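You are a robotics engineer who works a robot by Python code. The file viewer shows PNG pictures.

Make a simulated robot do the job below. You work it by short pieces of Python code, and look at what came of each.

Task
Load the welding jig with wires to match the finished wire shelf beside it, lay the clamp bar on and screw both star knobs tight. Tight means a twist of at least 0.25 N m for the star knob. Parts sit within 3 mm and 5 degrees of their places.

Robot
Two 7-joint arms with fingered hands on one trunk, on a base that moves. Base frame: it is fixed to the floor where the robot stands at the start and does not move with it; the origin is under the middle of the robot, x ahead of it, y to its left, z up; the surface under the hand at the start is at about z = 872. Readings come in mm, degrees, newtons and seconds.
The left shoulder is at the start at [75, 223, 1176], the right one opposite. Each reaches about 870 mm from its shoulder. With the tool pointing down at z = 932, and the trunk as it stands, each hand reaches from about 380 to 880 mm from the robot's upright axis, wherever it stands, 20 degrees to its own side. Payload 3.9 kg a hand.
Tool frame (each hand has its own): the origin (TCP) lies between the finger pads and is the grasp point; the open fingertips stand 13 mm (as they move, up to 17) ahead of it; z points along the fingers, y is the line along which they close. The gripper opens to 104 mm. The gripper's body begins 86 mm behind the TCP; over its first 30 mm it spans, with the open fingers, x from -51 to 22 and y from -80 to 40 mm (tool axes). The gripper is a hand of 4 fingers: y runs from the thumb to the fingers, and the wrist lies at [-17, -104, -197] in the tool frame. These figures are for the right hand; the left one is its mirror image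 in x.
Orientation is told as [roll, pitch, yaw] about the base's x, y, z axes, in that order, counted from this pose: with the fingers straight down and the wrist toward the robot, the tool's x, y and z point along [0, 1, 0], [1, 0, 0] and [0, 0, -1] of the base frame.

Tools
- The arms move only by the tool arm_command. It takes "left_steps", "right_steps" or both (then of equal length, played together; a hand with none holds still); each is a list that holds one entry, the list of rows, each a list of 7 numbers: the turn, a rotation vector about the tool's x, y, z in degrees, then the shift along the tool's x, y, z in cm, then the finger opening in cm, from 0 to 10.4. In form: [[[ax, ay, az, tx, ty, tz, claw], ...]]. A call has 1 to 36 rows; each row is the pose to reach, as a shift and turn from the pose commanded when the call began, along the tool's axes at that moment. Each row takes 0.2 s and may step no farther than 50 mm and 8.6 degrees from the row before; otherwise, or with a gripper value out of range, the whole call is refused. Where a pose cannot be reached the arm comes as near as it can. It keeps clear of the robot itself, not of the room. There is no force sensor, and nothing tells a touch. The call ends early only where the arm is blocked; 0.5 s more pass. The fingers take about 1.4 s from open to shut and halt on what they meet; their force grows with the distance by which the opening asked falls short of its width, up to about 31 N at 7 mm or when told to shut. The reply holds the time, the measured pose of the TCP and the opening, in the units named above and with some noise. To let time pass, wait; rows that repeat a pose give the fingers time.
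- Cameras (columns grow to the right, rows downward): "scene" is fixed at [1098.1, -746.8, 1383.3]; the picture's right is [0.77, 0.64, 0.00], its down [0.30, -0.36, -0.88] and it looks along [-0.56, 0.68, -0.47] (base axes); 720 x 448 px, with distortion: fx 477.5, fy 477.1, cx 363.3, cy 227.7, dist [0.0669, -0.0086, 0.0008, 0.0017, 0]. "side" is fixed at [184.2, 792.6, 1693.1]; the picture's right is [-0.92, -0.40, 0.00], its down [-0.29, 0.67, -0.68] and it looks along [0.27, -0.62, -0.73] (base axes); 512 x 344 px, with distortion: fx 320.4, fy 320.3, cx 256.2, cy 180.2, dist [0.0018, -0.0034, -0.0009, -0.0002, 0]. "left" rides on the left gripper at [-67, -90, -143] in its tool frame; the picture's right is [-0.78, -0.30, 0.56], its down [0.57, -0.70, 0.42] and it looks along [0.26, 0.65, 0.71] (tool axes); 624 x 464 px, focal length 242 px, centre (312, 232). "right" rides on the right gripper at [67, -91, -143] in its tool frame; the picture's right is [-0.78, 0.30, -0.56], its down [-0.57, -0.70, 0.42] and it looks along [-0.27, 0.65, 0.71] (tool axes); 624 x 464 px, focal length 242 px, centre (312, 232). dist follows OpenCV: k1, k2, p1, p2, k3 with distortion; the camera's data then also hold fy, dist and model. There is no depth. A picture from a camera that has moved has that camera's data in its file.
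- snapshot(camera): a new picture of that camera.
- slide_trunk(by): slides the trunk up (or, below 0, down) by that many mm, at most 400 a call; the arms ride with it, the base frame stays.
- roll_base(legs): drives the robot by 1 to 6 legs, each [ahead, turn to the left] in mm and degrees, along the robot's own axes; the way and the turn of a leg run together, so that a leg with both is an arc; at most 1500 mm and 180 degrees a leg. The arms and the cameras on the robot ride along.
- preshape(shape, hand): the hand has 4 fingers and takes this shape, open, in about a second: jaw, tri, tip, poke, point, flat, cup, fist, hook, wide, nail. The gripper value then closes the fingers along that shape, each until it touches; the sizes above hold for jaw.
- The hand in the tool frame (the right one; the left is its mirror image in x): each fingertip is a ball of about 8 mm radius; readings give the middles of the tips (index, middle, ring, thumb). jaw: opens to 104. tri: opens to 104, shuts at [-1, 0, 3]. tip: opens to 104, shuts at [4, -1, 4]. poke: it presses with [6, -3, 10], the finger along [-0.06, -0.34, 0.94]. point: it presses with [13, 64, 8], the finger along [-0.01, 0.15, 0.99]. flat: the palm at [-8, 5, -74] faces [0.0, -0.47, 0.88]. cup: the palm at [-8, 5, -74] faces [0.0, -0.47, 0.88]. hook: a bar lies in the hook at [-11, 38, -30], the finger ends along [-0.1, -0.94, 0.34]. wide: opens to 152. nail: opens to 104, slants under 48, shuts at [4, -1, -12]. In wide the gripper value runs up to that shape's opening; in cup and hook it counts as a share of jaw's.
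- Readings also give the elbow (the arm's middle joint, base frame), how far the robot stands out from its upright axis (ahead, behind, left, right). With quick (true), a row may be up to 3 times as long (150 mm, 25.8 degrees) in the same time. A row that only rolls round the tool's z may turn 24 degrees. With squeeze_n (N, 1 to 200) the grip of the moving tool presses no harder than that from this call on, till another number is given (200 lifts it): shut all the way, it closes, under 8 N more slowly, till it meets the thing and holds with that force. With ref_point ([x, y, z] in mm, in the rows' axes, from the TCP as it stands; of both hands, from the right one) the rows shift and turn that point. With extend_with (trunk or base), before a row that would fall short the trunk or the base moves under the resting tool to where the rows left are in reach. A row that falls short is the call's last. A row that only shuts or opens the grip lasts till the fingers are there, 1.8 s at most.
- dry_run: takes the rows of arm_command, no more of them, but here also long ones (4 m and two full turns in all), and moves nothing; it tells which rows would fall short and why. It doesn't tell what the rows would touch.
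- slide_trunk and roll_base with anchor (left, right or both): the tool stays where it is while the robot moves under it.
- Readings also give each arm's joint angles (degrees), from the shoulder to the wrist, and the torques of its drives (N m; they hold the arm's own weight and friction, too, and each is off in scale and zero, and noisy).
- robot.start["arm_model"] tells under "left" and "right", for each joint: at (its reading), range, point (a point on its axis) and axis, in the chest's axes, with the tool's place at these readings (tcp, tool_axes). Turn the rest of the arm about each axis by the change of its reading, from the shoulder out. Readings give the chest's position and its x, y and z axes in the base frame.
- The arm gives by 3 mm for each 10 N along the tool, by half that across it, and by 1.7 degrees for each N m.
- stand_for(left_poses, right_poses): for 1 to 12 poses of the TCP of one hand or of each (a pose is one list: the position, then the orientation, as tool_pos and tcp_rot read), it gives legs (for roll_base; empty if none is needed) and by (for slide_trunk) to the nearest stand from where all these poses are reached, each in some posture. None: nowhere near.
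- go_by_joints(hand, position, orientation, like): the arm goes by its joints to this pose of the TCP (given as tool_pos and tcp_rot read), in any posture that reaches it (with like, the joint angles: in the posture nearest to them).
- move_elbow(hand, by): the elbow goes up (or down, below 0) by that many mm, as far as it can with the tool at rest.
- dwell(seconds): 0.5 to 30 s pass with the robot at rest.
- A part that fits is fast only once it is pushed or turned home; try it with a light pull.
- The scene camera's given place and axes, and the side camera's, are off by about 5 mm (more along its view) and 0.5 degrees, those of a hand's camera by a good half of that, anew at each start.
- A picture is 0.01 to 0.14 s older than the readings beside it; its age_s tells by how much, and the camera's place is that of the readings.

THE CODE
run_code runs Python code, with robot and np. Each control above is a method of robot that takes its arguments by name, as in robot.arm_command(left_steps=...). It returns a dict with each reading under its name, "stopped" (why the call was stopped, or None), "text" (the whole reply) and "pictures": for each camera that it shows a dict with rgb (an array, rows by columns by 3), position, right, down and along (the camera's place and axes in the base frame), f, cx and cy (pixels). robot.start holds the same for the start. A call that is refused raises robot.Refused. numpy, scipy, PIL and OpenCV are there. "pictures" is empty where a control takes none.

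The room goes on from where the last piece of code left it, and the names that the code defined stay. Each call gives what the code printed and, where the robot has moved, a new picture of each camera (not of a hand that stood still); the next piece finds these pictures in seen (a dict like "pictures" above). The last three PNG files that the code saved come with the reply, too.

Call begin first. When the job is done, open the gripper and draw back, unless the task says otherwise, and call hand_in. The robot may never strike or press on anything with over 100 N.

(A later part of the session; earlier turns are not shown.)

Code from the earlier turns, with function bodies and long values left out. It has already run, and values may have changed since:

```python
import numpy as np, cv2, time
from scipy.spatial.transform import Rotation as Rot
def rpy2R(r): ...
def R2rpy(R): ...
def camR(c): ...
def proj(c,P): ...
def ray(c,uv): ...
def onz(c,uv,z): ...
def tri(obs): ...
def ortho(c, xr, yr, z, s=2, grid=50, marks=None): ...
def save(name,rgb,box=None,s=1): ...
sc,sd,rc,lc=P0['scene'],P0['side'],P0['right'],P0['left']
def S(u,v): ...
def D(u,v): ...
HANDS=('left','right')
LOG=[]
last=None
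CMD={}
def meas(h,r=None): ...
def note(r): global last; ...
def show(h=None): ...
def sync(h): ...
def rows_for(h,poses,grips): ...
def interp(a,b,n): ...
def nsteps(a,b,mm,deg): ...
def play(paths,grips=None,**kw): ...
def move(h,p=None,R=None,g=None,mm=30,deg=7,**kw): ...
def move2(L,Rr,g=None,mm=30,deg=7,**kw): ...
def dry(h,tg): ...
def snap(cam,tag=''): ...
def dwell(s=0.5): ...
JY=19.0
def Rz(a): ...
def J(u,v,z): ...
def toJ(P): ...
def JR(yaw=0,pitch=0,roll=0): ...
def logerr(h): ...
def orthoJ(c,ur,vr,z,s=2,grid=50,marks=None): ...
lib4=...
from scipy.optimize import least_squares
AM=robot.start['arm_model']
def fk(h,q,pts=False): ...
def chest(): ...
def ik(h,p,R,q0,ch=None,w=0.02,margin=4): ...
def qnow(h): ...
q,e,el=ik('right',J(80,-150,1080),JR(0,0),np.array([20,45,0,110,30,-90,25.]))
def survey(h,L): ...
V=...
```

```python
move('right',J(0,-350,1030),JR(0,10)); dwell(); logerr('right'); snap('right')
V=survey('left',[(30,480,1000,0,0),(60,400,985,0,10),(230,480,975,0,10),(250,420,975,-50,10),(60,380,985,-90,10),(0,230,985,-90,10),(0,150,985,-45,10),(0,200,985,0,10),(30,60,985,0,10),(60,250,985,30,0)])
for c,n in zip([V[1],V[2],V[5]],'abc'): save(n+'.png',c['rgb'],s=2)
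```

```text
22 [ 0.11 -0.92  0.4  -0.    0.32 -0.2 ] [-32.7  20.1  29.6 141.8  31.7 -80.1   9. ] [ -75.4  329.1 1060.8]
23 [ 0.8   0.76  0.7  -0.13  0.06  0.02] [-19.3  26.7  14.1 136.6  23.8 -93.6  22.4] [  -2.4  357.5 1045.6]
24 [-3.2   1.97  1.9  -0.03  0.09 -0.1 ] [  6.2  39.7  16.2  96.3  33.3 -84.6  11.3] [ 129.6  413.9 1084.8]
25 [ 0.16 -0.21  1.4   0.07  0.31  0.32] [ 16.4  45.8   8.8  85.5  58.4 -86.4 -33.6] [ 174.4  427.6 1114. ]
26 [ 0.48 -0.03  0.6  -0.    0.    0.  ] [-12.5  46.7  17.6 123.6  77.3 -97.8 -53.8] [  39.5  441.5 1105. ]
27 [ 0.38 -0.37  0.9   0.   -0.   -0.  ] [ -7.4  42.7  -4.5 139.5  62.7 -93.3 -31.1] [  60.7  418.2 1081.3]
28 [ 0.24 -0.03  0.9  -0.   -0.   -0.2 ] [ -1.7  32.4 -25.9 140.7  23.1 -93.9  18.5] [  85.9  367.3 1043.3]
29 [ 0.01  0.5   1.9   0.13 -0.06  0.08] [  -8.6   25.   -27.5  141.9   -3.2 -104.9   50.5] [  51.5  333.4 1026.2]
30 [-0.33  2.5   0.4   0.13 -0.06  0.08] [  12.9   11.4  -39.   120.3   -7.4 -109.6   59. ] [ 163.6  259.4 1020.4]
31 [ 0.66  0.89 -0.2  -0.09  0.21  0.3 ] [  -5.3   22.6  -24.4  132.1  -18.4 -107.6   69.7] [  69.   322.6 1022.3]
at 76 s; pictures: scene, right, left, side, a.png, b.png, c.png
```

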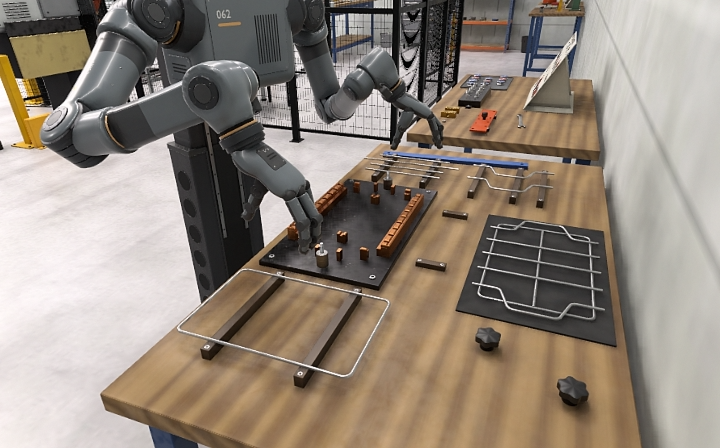

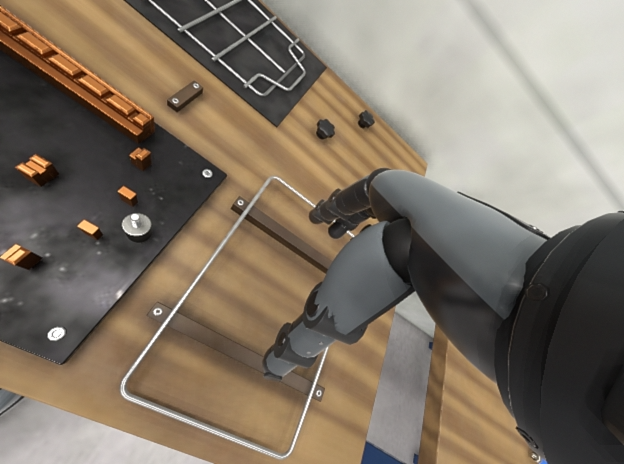

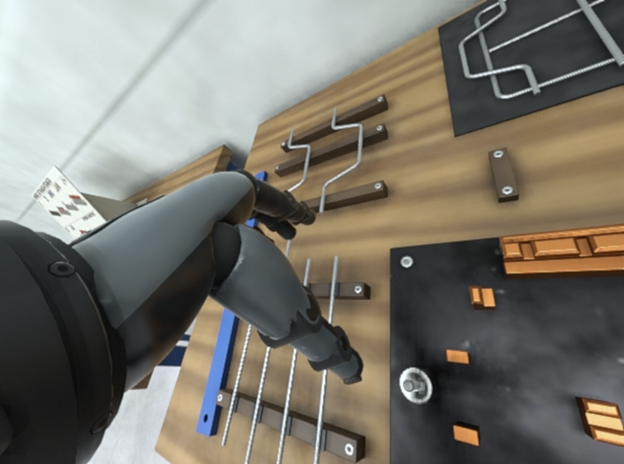

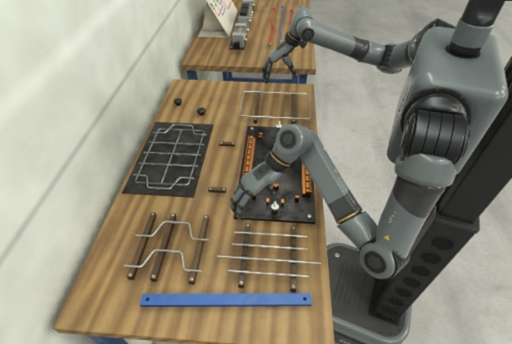

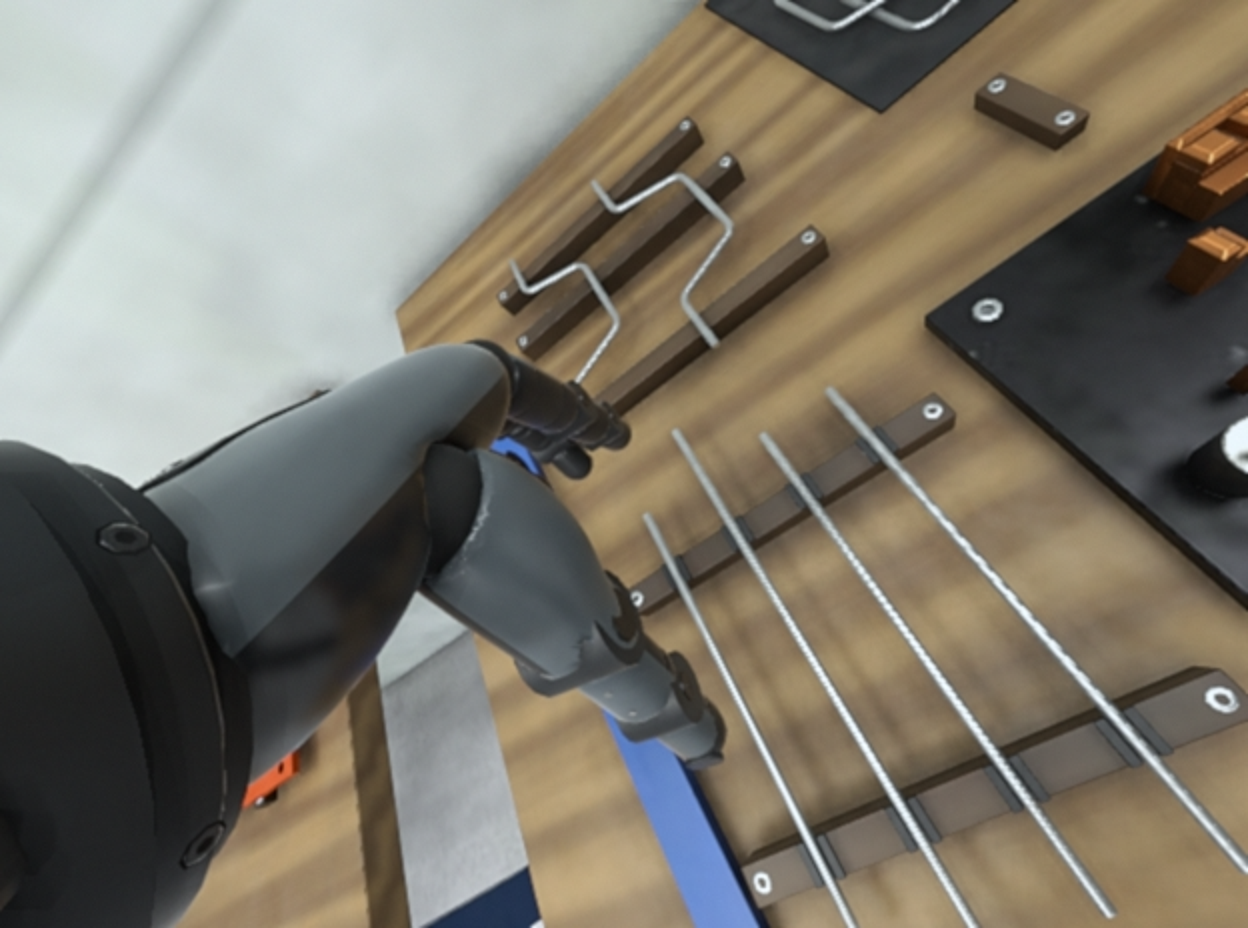

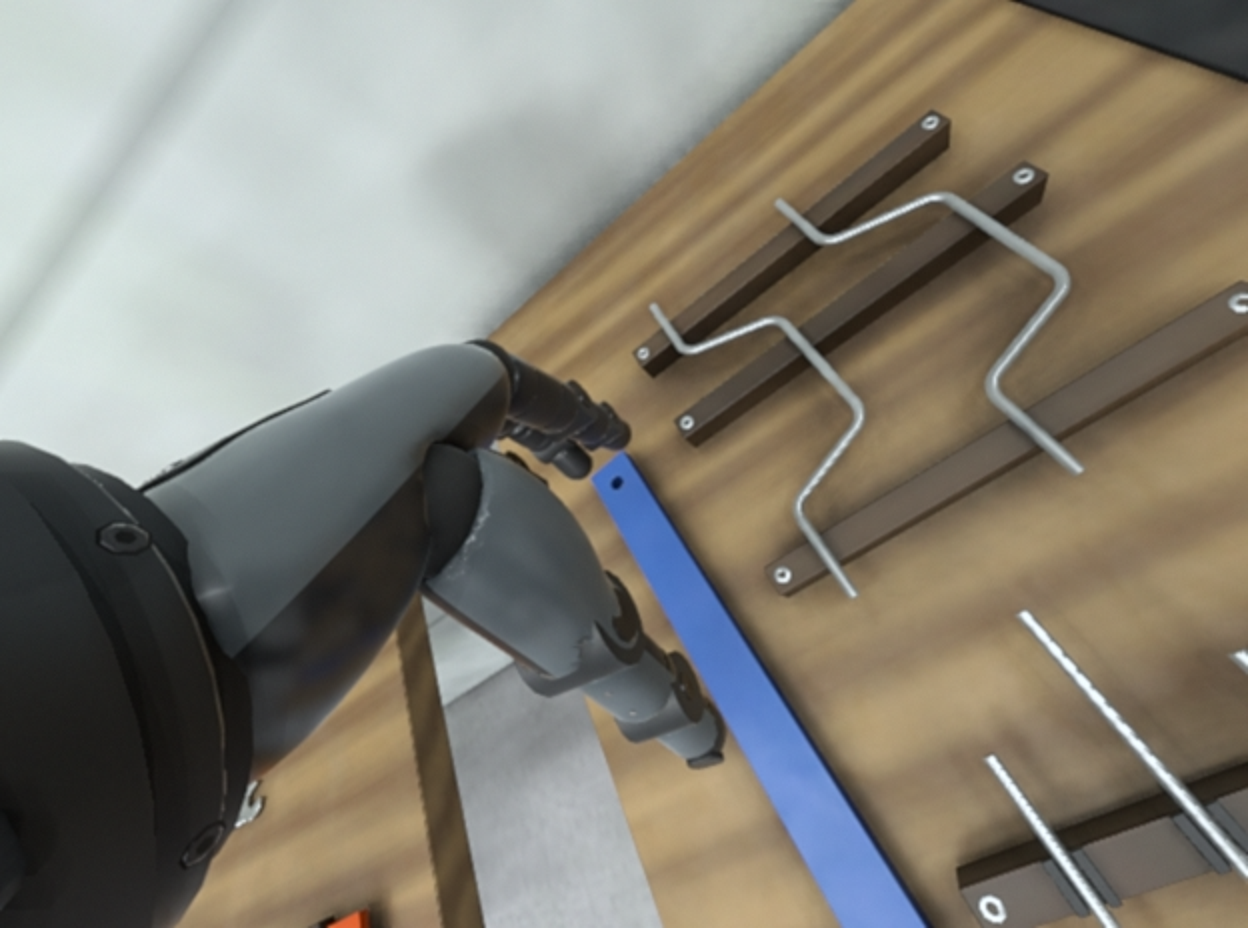

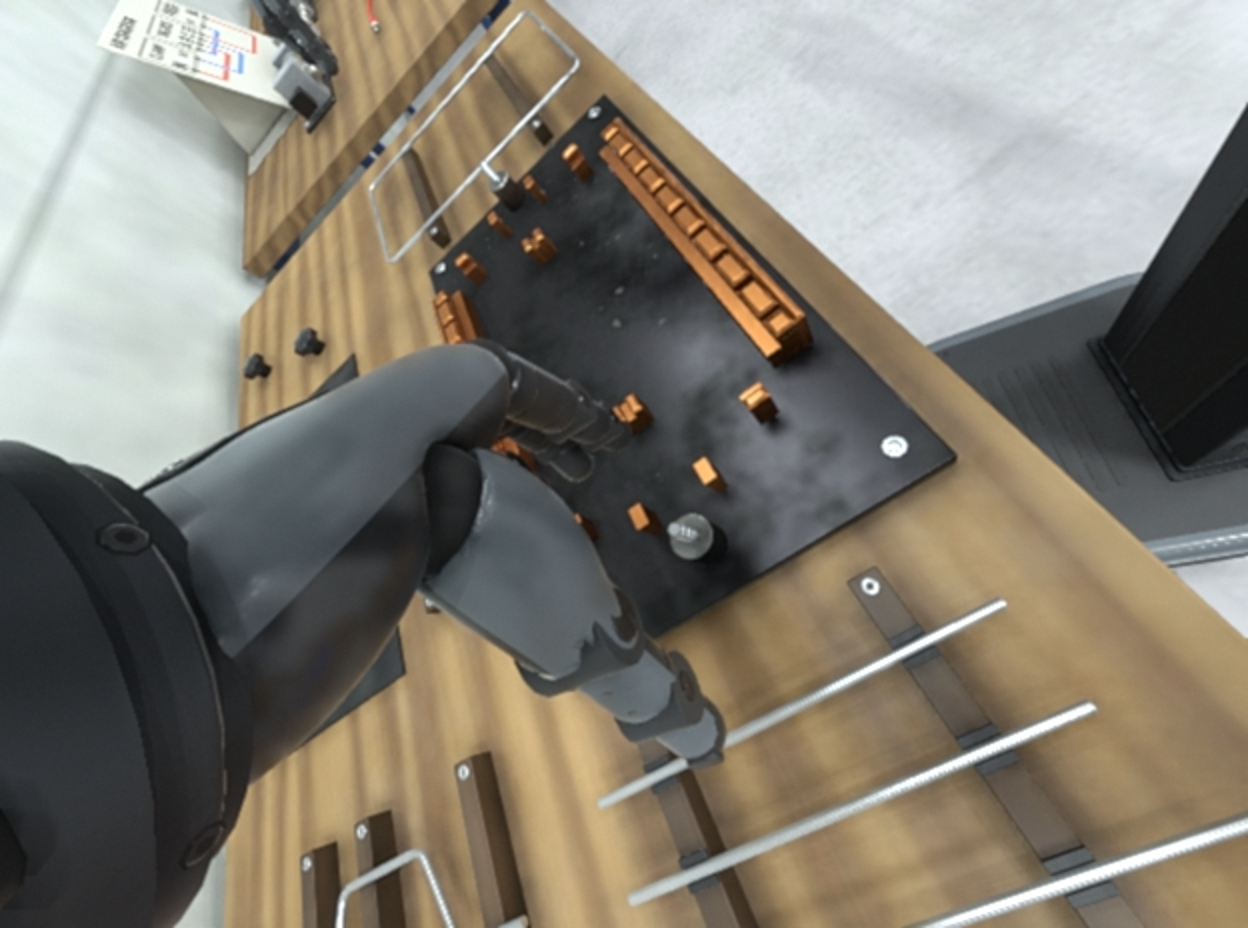

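```python
def H2(u,v): return ((u+.5)/2-.5,(v+.5)/2-.5)
print(toJ(tri([(LOG[11],H2(416,297)),(LOG[23],H2(932,411))])[0]), toJ(tri([(LOG[11],H2(570,179)),(LOG[23],H2(808,236))])[0]),toJ(tri([(LOG[11],H2(682,347)),(LOG[23],H2(1065,118))])[0]))
LM={}
for n,p in dict(A=[626.5,-158.5,873],B=[419,-230.9,873],C=[487.8,244.6,873],D=[278.8,174.6,873]).items(): LM[n]=np.array(p,float)
zr=878
for i,uv in enumerate([(932,411),(1221,699),(637,598),(763,882),(808,236),(726,162),(685,125),(523,342),(504,297)]): LM['r%d'%i]=onz(LOG[23],H2(*uv),zr)
LM['r9']=onz(LOG[24],H2(783,575),zr)
for i,uv in enumerate([(996,86),(1065,118)]): LM['s%d'%i]=onz(LOG[23],H2(*uv),872)
for i,uv in enumerate([(175,101),(196,87)]): LM['s%d'%(i+2)]=onz(LOG[21],uv,872)
for i,uv in enumerate([(240,203),(158,312),(319,393)]): LM['f%d'%i]=onz(LOG[21],uv,zr)
LM['f3']=onz(sc,S(421,731),zr)
for k,v in LM.items(): print(k,toJ(v))
print(toJ(tri([(LOG[21],(240,203)),(sc,S(590,481))])[0]),toJ(tri([(LOG[21],(175,101)),(sc,S(777,390))])[0]))
```

```text
[ 77.72 265.59 887.18] [206.38 246.22 890.4 ] [169.   124.74 883.16]
A [ 110.   -213.44  873.  ]
B [-109.76 -214.34  873.  ]
C [110.1  212.85 873.  ]
D [-110.31  214.71  873.  ]
r0 [ 81.26 262.96 878.  ]
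r1 [-59.7  263.57 878.  ]
r2 [ 82.11 449.6  878.  ]
r3 [-58.7 450.  878. ]
r4 [218.71 241.36 878.  ]
r5 [323.01 240.94 878.  ]
r6 [390.15 240.67 878.  ]
r7 [323.2  449.28 878.  ]
r8 [387.45 448.25 878.  ]
r9 [217.75 450.32 878.  ]
s0 [223.85 115.2  872.  ]
s1 [177.38 115.21 872.  ]
s2 [ 175.72 -119.02  872.  ]
s3 [ 220.18 -120.28  872.  ]
f0 [  99.94 -270.33  878.  ]
f1 [ -59.72 -271.31  878.  ]
f2 [ -58.75 -487.49  878.  ]
f3 [ 101.38 -483.66  878.  ]
[ 101.62 -269.41  877.4 ] [ 177.8  -117.49  870.08]
at 76 s; pictures: none, as the robot has not moved
```

```python
for i,uv in enumerate([(932,411),(1221,699),(637,598),(763,882),(808,236),(726,162),(685,125),(523,342),(504,297)]): LM['r%d'%i]=onz(LOG[23],H2(*uv),884)
LM['r9']=onz(LOG[24],H2(783,575),884)
lib5=r'''
def patch(c,P,half=14,s=4):
    g=np.arange(-half*s,half*s+1)/s; X,Y=np.meshgrid(g,g)
    W=np.stack([P[0]+X,P[1]+Y,np.full_like(X,P[2])],-1); uv=proj(c,W)
    if not np.isfinite(uv).all(): return None
    uv=uv.astype(np.float32)
    return cv2.remap(c['rgb'],uv[...,0],uv[...,1],cv2.INTER_CUBIC,borderMode=cv2.BORDER_REPLICATE)
def find_screw(c,P,rad,search=8):
    uv=proj(c,P); H,W=c['rgb'].shape[:2]
    if not np.isfinite(uv).all() or uv[0]<6 or uv[1]<6 or uv[0]>W-7 or uv[1]>H-7: return None
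    d=np.array(c['position'])-P; dist=np.linalg.norm(d)
    if d[2]/dist<0.35: return None
    s=4; th=int(rad+3); pt=patch(c,P,th+search,s)
    if pt is None: return None
    g=pt.min(2).astype(np.float32)
    t=np.arange(-th*s,th*s+1)/s; r=np.hypot(*np.meshgrid(t,t))
    T=((r<rad)*1.0-0.45*(r<rad*0.45)).astype(np.float32); T=cv2.GaussianBlur(T,(0,0),max(1,0.6*s*dist/c['f']))
    m=cv2.matchTemplate(g,T,cv2.TM_CCOEFF_NORMED); _,mx,_,loc=cv2.minMaxLoc(m)
    if min(loc)<1 or max(loc)>=m.shape[0]-1: return None
    x,y=loc; dx=0.5*(m[y,x-1]-m[y,x+1])/(m[y,x-1]-2*m[y,x]+m[y,x+1]); dy=0.5*(m[y-1,x]-m[y+1,x])/(m[y-1,x]-2*m[y,x]+m[y+1,x])
    w=g[y:y+T.shape[0],x:x+T.shape[1]]
    if w[r<rad].mean()-w[r>rad+1].mean()<35: return None
    Q=P+np.array([(x+dx)/s-search,(y+dy)/s-search,0])
    return proj(c,Q),mx,Q
def RAD(k): return 6.0 if k in 'ABCD' else 4.2
MOUNT={}
def mount_of(c):
    p,R=c['tool'][c['cam']]; return R.T@(c['position']-p), R.T@camR(c).T
def mkcam(c,pos,Rc,f=None):
    d=dict(c); d['position']=pos; d['right'],d['down'],d['along']=Rc.T
    if f: d['f']=f
    return d
def toolpose(c,h=None):
    h=h or c['cam']; (p,R),(pc,Rc)=c['tool'][h],c['cmd'][h]
    return (p+pc)/2, Rot.from_rotvec(Rot.from_matrix(R@Rc.T).as_rotvec()/2).as_matrix()@Rc
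'''
open('lib5.py','w').write(lib5); exec(lib5)
for h in HANDS:
    ms=[mount_of(c) for c in LOG if c['cam']==h and c['id']>5]
    print(h,np.mean([m[0] for m in ms],0),np.std([m[0] for m in ms],0))
    MOUNT[h]=(np.mean([m[0] for m in ms],0),Rot.from_matrix([m[1] for m in ms]).mean().as_matrix())
cs=snap('scene'); cd=snap('side')
IM=[c for c in LOG if c['id']>5]
OBS=[]
for c in IM:
    n=[]
    for k,P in LM.items():
        r=find_screw(c,P,RAD(k),9)
        if r and r[1]>0.75: OBS.append((c['id'],k,r[0])); n.append('%s(%.1f,%.1f)'%(k,*(r[2]-P)[:2]))
    print(c['id'],c['cam'],' '.join(n))
```

```text
left [ -66.37  -89.81 -143.1 ] [0.85 1.15 0.82]
right [  66.99  -89.99 -143.08] [0.79 0.72 0.96]
6 right A(2.1,1.6) B(0.6,1.5) s2(1.6,1.8) s3(2.4,3.6) f0(2.1,2.0) f1(1.1,1.6) f2(0.9,0.3)
7 right B(1.3,1.7) s2(0.7,2.1) s3(1.3,3.8) f1(1.4,2.1)
8 right B(1.2,1.3) C(-0.1,5.8) s0(-3.0,6.4) s1(-2.1,6.6) s3(2.0,4.7) f1(1.4,1.9)
9 left C(2.9,-1.6) r0(0.3,1.0) r1(0.1,0.9) r2(-0.4,1.7) r3(-0.6,1.7) r4(-1.3,1.7) r5(0.8,2.2) r6(-0.7,2.0) r7(0.7,1.6) r8(1.7,2.9) r9(-2.3,-1.9) s0(-0.2,1.1) s1(0.1,1.4)
10 right B(1.1,0.3) C(-0.6,4.8) r0(-1.5,0.5) r4(-3.8,2.0) s0(-3.5,6.4) s1(-2.8,6.6) f1(1.4,1.1)
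11 right C(-0.5,3.8) D(0.5,1.2) r0(-2.0,1.7) r1(-0.9,0.8) r2(-3.2,0.8) r4(-4.6,3.1) r5(-4.1,4.2) r6(-5.7,4.2) s0(-4.0,6.4) s1(-3.0,6.5) f1(1.3,2.4)
12 right r4(1.4,3.1) r5(2.0,4.2) r6(-0.1,4.1) r8(2.4,3.3) s0(-0.6,5.8) s1(0.1,5.8) s3(4.4,4.0)
13 right r5(1.7,0.4) r6(-0.6,0.3) s0(-1.1,4.6) s1(-0.3,4.6) s2(3.5,1.3) s3(4.2,3.2)
14 right r6(1.2,1.2) s3(3.9,3.4)
15 right A(1.9,-1.4) f0(1.9,-1.6) f2(0.6,-2.5)
16 right A(0.5,0.4) s2(-0.1,-0.9) s3(0.4,0.8) f0(0.6,0.2) f1(0.0,0.3) f2(-0.2,0.1)
17 right B(-3.7,3.0) C(-5.6,8.1) r4(-5.8,-5.1) s0(-6.6,6.3) s1(-6.9,5.8) s2(-3.1,1.8) f0(-2.4,2.2) f1(-3.4,2.7) f3(-2.2,-1.4)
18 right A(-2.6,-0.4) B(-3.8,0.2) C(-5.3,4.3) D(-5.4,3.2) r0(-4.7,-6.8) r1(-4.2,-7.6) r2(-5.6,-6.4) r3(-5.3,-7.6) s2(-3.6,-0.7) s3(-2.8,0.8) f1(-3.5,-0.1)
19 right C(-4.7,6.8) D(-4.8,3.8) r0(-5.9,-0.9) r1(-5.2,-2.1) r2(-7.5,-0.3) r3(-7.2,-2.5) r7(-7.1,1.0) r8(-7.5,2.4) s2(-1.9,2.5) s3(-0.7,4.4)
20 right B(3.0,-1.3) s0(-0.7,4.5) s1(-0.1,4.7) s2(3.9,0.9) s3(4.6,2.7) f1(3.6,-0.9)
21 right A(0.9,1.3) B(-0.1,1.1) s2(0.7,0.9) s3(1.5,2.6) f0(1.1,0.9) f1(0.2,1.2) f2(-0.0,0.6)
22 left C(4.2,-3.0) r0(-0.2,0.5) r2(-1.0,1.4) r3(-1.5,1.2) r4(-0.7,0.9) r5(1.6,1.5) r6(1.1,1.3) r7(1.3,1.9) r8(3.6,3.5) r9(-2.6,-2.2) s0(2.0,-0.9) s1(1.9,-0.6)
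23 left C(2.4,-2.2) r0(0.2,-0.1) r1(-0.0,-0.0) r2(0.1,-0.1) r3(-0.2,0.4) r4(-0.9,0.2) r5(0.9,0.6) r6(0.2,0.3) r7(1.3,0.1) r8(3.1,1.7) s0(0.1,-0.4) s1(0.3,0.0)
24 left r5(3.5,4.0) r6(2.5,3.5) r7(3.9,4.2) r8(5.1,5.4) r9(0.2,0.3)
25 left C(-0.6,-3.7) r0(0.2,2.3) r2(-0.5,2.4) r4(-1.7,2.8) r5(-0.5,3.5) r6(-2.2,3.1) r9(-3.2,-1.6) s0(-2.4,0.4) s1(-2.0,0.7)
26 left D(-1.4,-5.7) r1(-2.7,1.2) r2(-2.9,2.9) r3(-3.8,2.9) r7(-2.1,2.3) r9(-5.0,-1.2) s2(2.5,-8.2) s3(5.5,-6.8)
27 left A(0.7,-8.1) D(-1.6,-2.5) r1(-3.7,-0.3) r4(-5.9,0.5) r5(-4.8,0.9) r6(-7.6,0.3)
28 left A(3.8,-7.8) D(-0.5,-0.4) r0(-2.0,-1.8) r1(-2.2,-2.0) r4(-3.5,-1.2) r7(-2.0,-2.1) s2(2.2,-3.7) s3(4.1,-2.4) f0(3.3,-8.2)
29 left C(3.2,1.0) D(2.6,-0.4) r0(1.6,-2.4) r2(1.0,-2.7) r3(1.2,-3.0) r4(0.9,-2.3) r5(1.0,-0.7) r6(-0.0,-0.7) s0(0.9,2.0) s1(1.0,2.3) s2(4.7,-3.2)
30 left A(4.0,-6.8) r0(1.9,-5.8) r2(1.7,-7.3) s2(3.6,-4.0) s3(4.9,-2.4)
31 left C(2.9,1.4) r0(2.6,-1.0) r1(3.1,-1.1) r3(3.1,-1.3) r4(1.1,-0.4) r5(3.1,0.4) r6(1.8,0.4) r7(4.8,1.1) r8(4.1,1.1) s0(0.8,2.3) s1(1.0,2.6)
32 scene A(0.3,3.6) B(2.7,3.7) C(0.6,7.0) r4(8.2,-3.4) r6(7.6,-0.6) s0(1.1,4.6) s1(2.4,4.0) s2(3.7,0.8) s3(4.4,2.0) f2(-0.1,4.2) f3(-0.7,0.1)
33 side A(-3.7,-7.9) D(-5.0,-5.8) r0(-7.3,1.6) r1(-8.0,-0.2) r4(-8.1,1.7) r5(-5.8,4.2) r6(-7.8,4.8) r7(-7.6,5.6) r8(-6.7,7.5) s0(-8.6,1.6) s1(-8.0,1.1) s3(-3.3,-2.3)
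at 76 s; pictures: none, as the robot has not moved
```

```python
lib6=r'''
def dpose(pos,Rm,x): return pos+x[:3], Rot.from_rotvec(np.radians(x[3:6])).as_matrix()@Rm
def BA(ids,OBS,LM,freef=True):
    keys=[k for k in LM if sum(o[1]==k for o in OBS)>=2]
    OBS=[o for o in OBS if o[1] in keys]
    ki={k:i for i,k in enumerate(keys)}; ii={i:n for n,i in enumerate(ids)}
    nb=14; x0=np.r_[np.zeros(nb+6*len(ids)),np.array([LM[k] for k in keys]).ravel()]
    TP={i:toolpose(LOG[i]) for i in ids if LOG[i]['cam'] in HANDS}
    by={i:[o for o in OBS if o[0]==i] for i in ids}
    def cams(x):
        M={h:dpose(*MOUNT[h],x[6*n:6*n+6]) for n,h in enumerate(HANDS)}; out={}
        for i in ids:
            c=LOG[i]; d=x[nb+6*ii[i]:nb+6*ii[i]+6]
            if c['cam'] in HANDS:
                p,R=dpose(*TP[i],d); m=M[c['cam']]; out[i]=mkcam(c,p+R@m[0],R@m[1],242.5+x[12+HANDS.index(c['cam'])])
            else: out[i]=mkcam(c,*dpose(c['position'],camR(c).T,d))
        return M,out
    def f(x):
        M,C=cams(x); L=x[nb+6*len(ids):].reshape(-1,3); r=[]
        for i in ids:
            if by[i]:
                e=(proj(C[i],L[[ki[o[1]] for o in by[i]]])-np.array([o[2] for o in by[i]])).ravel()/0.25
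                r.append(np.sign(e)*np.sqrt(2*(np.sqrt(1+e*e)-1)))
        for n in range(2): r.append(x[6*n:6*n+6]/[3,3,3,.5,.5,.5])
        r.append(x[12:14]/(1.0 if freef else 0.01))
        for i in ids:
            d=x[nb+6*ii[i]:nb+6*ii[i]+6]; r.append(d/([.6,.6,.6,.1,.1,.1] if LOG[i]['cam'] in HANDS else [6,6,6,.6,.6,.6]))
        return np.concatenate(r)
    s=least_squares(f,x0,max_nfev=25); x=s.x
    M,C=cams(x); L={k:x[nb+6*len(ids):].reshape(-1,3)[ki[k]] for k in keys}
    res=np.array([proj(C[o[0]],L[o[1]])-o[2] for o in OBS])
    print('mount',x[:14],'rms',np.sqrt((res**2).mean()),'med',np.median(np.abs(res)),len(OBS))
    return M,C,L,x,res,OBS
'''
open('lib6.py','w').write(lib6); exec(lib6)
ids=[c['id'] for c in IM]
t=time.time(); M,C,L,x,res,O=BA(ids,OBS,LM); print(time.time()-t)
LM.update(L); OBS=[]
for i in ids:
    for k,P in LM.items():
        r=find_screw(C[i],P,RAD(k),3)
        if r and r[1]>0.78: OBS.append((i,k,r[0]))
M,C,L,x,res,O=BA(ids,OBS,LM); LM.update(L)
for k,v in LM.items(): print(k,toJ(v))
for n,i in enumerate(ids): print(i,LOG[i]['cam'],x[14+6*n:20+6*n])
```

```text
mount [ 0.99 -0.59  1.12  0.21  0.18 -0.11 -2.32 -3.22  0.67 -0.    0.02  0.24 -0.29  0.45] rms 0.09843498006231508 med 0.05071513797827265 226
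16.207589864730835
mount [ 0.99 -0.58  1.18  0.2   0.18 -0.11 -2.34 -3.2   0.7   0.    0.03  0.24 -0.3   0.44] rms 0.09372061331861112 med 0.05117569568190561 238
A [ 108.24 -216.75  873.32]
B [-111.98 -216.26  873.38]
C [109.1  213.7  873.52]
D [-111.06  214.22  874.05]
r0 [ 79.23 265.81 878.1 ]
r1 [-60.96 266.13 878.34]
r2 [ 79.57 451.92 878.33]
r3 [-60.71 452.26 878.2 ]
r4 [214.36 245.54 878.18]
r5 [319.54 245.31 878.15]
r6 [384.64 245.23 878.12]
r7 [320.14 451.43 878.18]
r8 [385.16 451.35 878.19]
r9 [214.66 451.61 878.62]
s0 [222.05 118.34 870.06]
s1 [175.98 118.45 870.08]
s2 [ 175.54 -121.86  869.98]
s3 [ 221.6  -121.96  869.96]
f0 [  98.23 -273.71  877.8 ]
f1 [ -61.95 -273.53  877.69]
f2 [ -62.22 -489.99  878.07]
f3 [  97.81 -490.17  877.95]
6 right [ 0.83 -0.23  0.25  0.01 -0.07  0.01]
7 right [-0.14  0.13  0.04  0.01  0.    0.01]
8 right [-0.56  0.02  0.15  0.03 -0.    0.07]
9 left [-0.17  0.23  0.18  0.09 -0.03 -0.12]
10 right [-0.36 -0.13 -0.17 -0.02  0.01 -0.02]
11 right [ 0.27  0.23 -0.67 -0.04 -0.04 -0.04]
12 right [ 0.06 -0.68  0.03 -0.03  0.    0.03]
13 right [ 0.37 -0.15  0.24 -0.01 -0.02  0.03]
14 right [ 0.38  0.31  0.18  0.04 -0.02  0.02]
15 right [-0.31 -0.26 -0.07 -0.03  0.02  0.02]
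16 right [-0.38  0.68 -0.56 -0.03  0.05  0.  ]
17 right [ 0.09 -0.11  0.28  0.03  0.   -0.03]
18 right [-0.3   0.34  0.26 -0.01 -0.04 -0.03]
19 right [ 0.2  -0.47 -0.12 -0.    0.02  0.03]
20 right [-0.16  0.04  0.13  0.07  0.01 -0.03]
21 right [-0.3   0.26  0.05  0.04  0.03 -0.07]
22 left [ 0.02 -0.31  0.03 -0.08  0.07 -0.05]
23 left [ 0.09 -0.25  0.03 -0.06  0.02 -0.01]
24 left [-0.34  0.03 -0.06 -0.04 -0.01  0.04]
25 left [-0.12  0.82 -0.5   0.06  0.01  0.1 ]
26 left [ 0.07 -0.28  0.13 -0.03  0.04  0.  ]
27 left [-0.2  -0.08  0.04 -0.02  0.01  0.02]
28 left [ 0.24 -0.07  0.22  0.01  0.01 -0.09]
29 left [-0.46  0.05  0.    0.04  0.01  0.05]
30 left [ 0.9   0.09  0.15  0.05 -0.04 -0.01]
31 left [ 0.18 -0.14 -0.27  0.03 -0.02  0.07]
32 scene [ 6.63 -6.52  2.14 -0.19  0.36  0.21]
33 side [ 4.2   0.6   2.16  0.27 -0.18 -0.2 ]
at 76 s; pictures: none, as the robot has not moved
```

```python
MOUNT0=dict(MOUNT); MOUNT=M; FOC={'left':242.5+x[12],'right':242.5+x[13]}; CAL=dict(C); FIX={'scene':C[32],'side':C[33]}
JO=np.mean([LM[k] for k in 'ABCD'],0); JO[2]=0
d=(LM['C']+LM['D']-LM['A']-LM['B']); JY=np.degrees(np.arctan2(d[1],d[0]))-90; print(JO,JY)
lib7=r'''
def cal(c,refine=True,verbose=False):
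    if c['cam'] in FIX:
        d=dict(FIX[c['cam']]); d['rgb']=c['rgb']; d['id']=c['id']; CAL[c['id']]=d; return d
    h=c['cam']; p0,R0_=toolpose(c); m=MOUNT[h]
    def cam(x):
        p,R=dpose(p0,R0_,x); return mkcam(c,p+R@m[0],R@m[1],FOC[h]),(p,R)
    x=np.zeros(6); ob=[]
    if refine:
        for it,sr in enumerate((5,3)):
            cc=cam(x)[0]; ob=[]
            for k,P in LM.items():
                r=find_screw(cc,P,RAD(k),sr)
                if r and r[1]>0.8: ob.append((k,r[0]))
            if not ob: break
            W=np.array([LM[k] for k,_ in ob]); U=np.array([u for _,u in ob])
            def f(x):
                e=(proj(cam(x)[0],W)-U).ravel()/0.2
                return np.r_[np.sign(e)*np.sqrt(2*(np.sqrt(1+e*e)-1)),x/[.7,.7,.7,.12,.12,.12]]
            x=least_squares(f,x).x
    d,tp=cam(x); d['true']=tp; d['nob']=len(ob); CAL[c['id']]=d
    if verbose: print('img',c['id'],h,'screws',[k for k,_ in ob],'corr',x,'true-cmd(J)',(tp[0]-c['cmd'][h][0])@Rz(JY),Rot.from_matrix(tp[1]@c['cmd'][h][1].T).as_rotvec(degrees=True)@Rz(JY))
    return d
def look(cam,verbose=True): return cal(snap(cam),verbose=verbose)
def tile(ims,axis=1):
    o=1-axis; n=max(i.shape[o] for i in ims)
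    return np.concatenate([np.pad(i,((0,n-i.shape[0] if o==0 else 4),(0,n-i.shape[1] if o==1 else 4),(0,0))) for i in ims],axis)
'''
open('lib7.py','w').write(lib7); exec(lib7)
save('a.png',orthoJ(CAL[10],(-130,130),(-20,240),895,4.5,20))
save('b.png',orthoJ(CAL[7],(-130,130),(-240,20),895,4.5,20))
save('c.png',orthoJ(CAL[32],(280,560),(-210,210),868,3.3,20))
```

```text
[452.07   5.83   0.  ] 18.881711648971987
at 76 s; pictures: a.png, b.png, c.png
```

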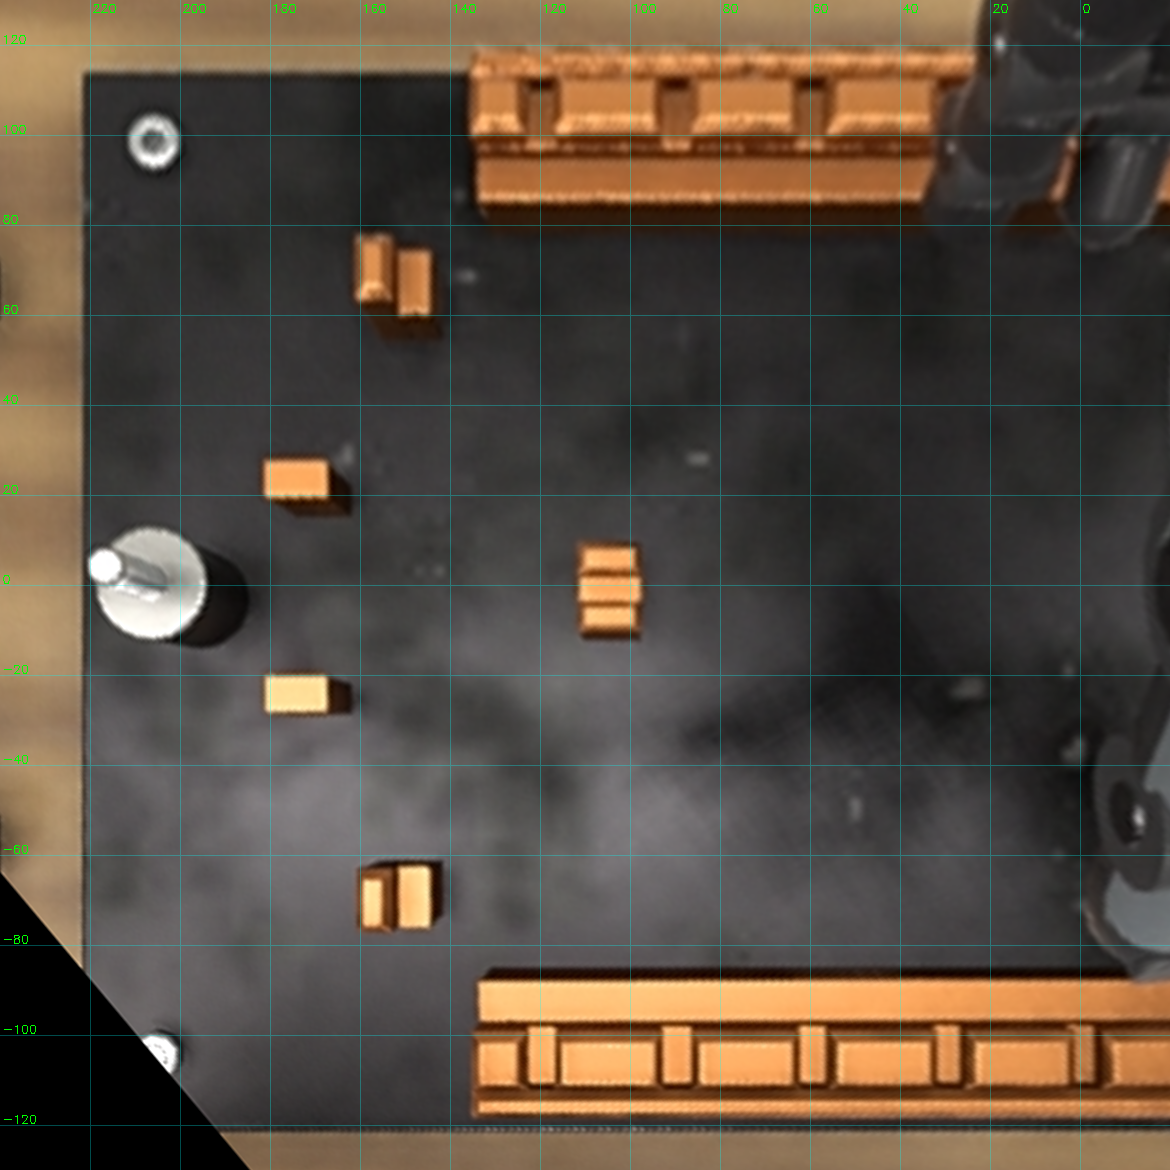

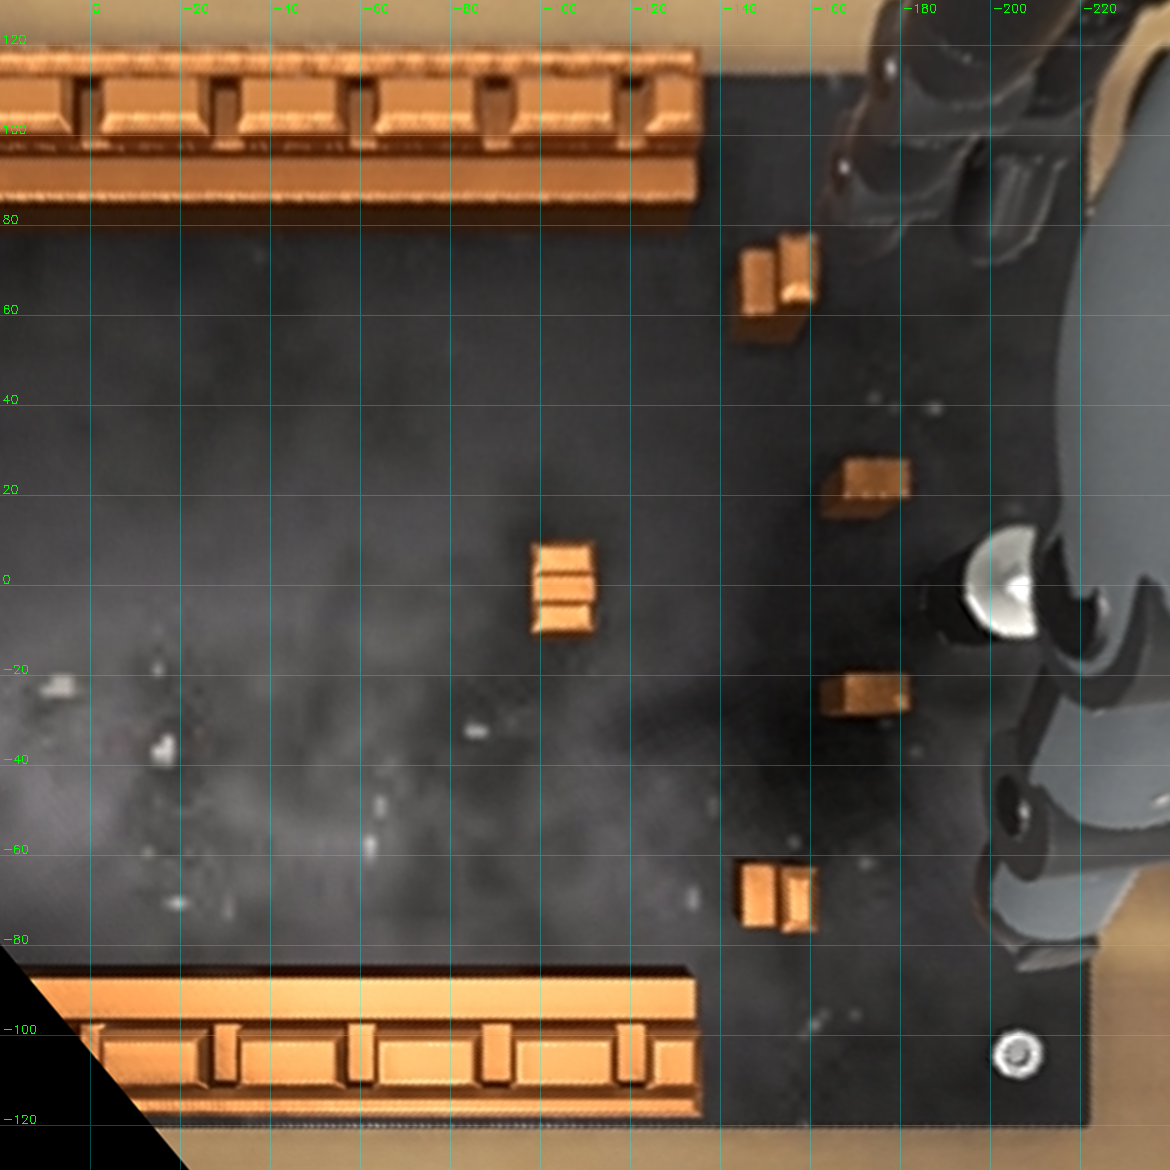

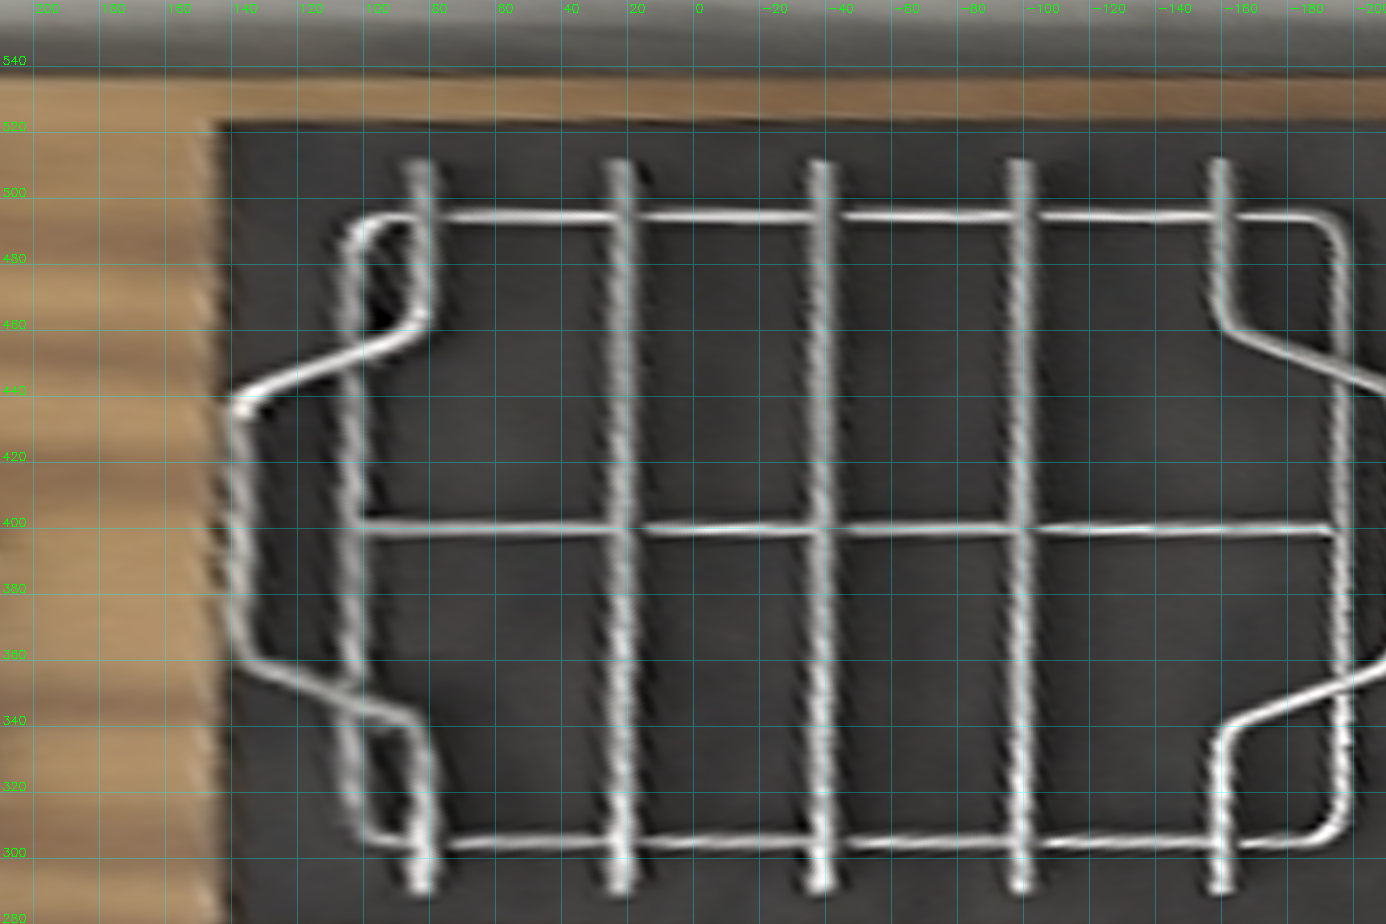

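```python
save('a.png',tile([orthoJ(CAL[21],(-160,200),(-510,-250),880.5,2.4,20),orthoJ(CAL[32],(-160,200),(-510,-250),880.5,2.4,20)]))
save('b.png',tile([orthoJ(CAL[9],(-150,430),(240,580),880.5,1.9,20),orthoJ(CAL[22],(-150,430),(240,580),880.5,1.9,20)]))
save('c.png',tile([orthoJ(CAL[14],(280,530),(-200,160),868,2.2,20),orthoJ(CAL[10],(280,530),(-240,160),868,2.2,20)],0))
```

```text
at 76 s; pictures: a.png, b.png, c.png
```

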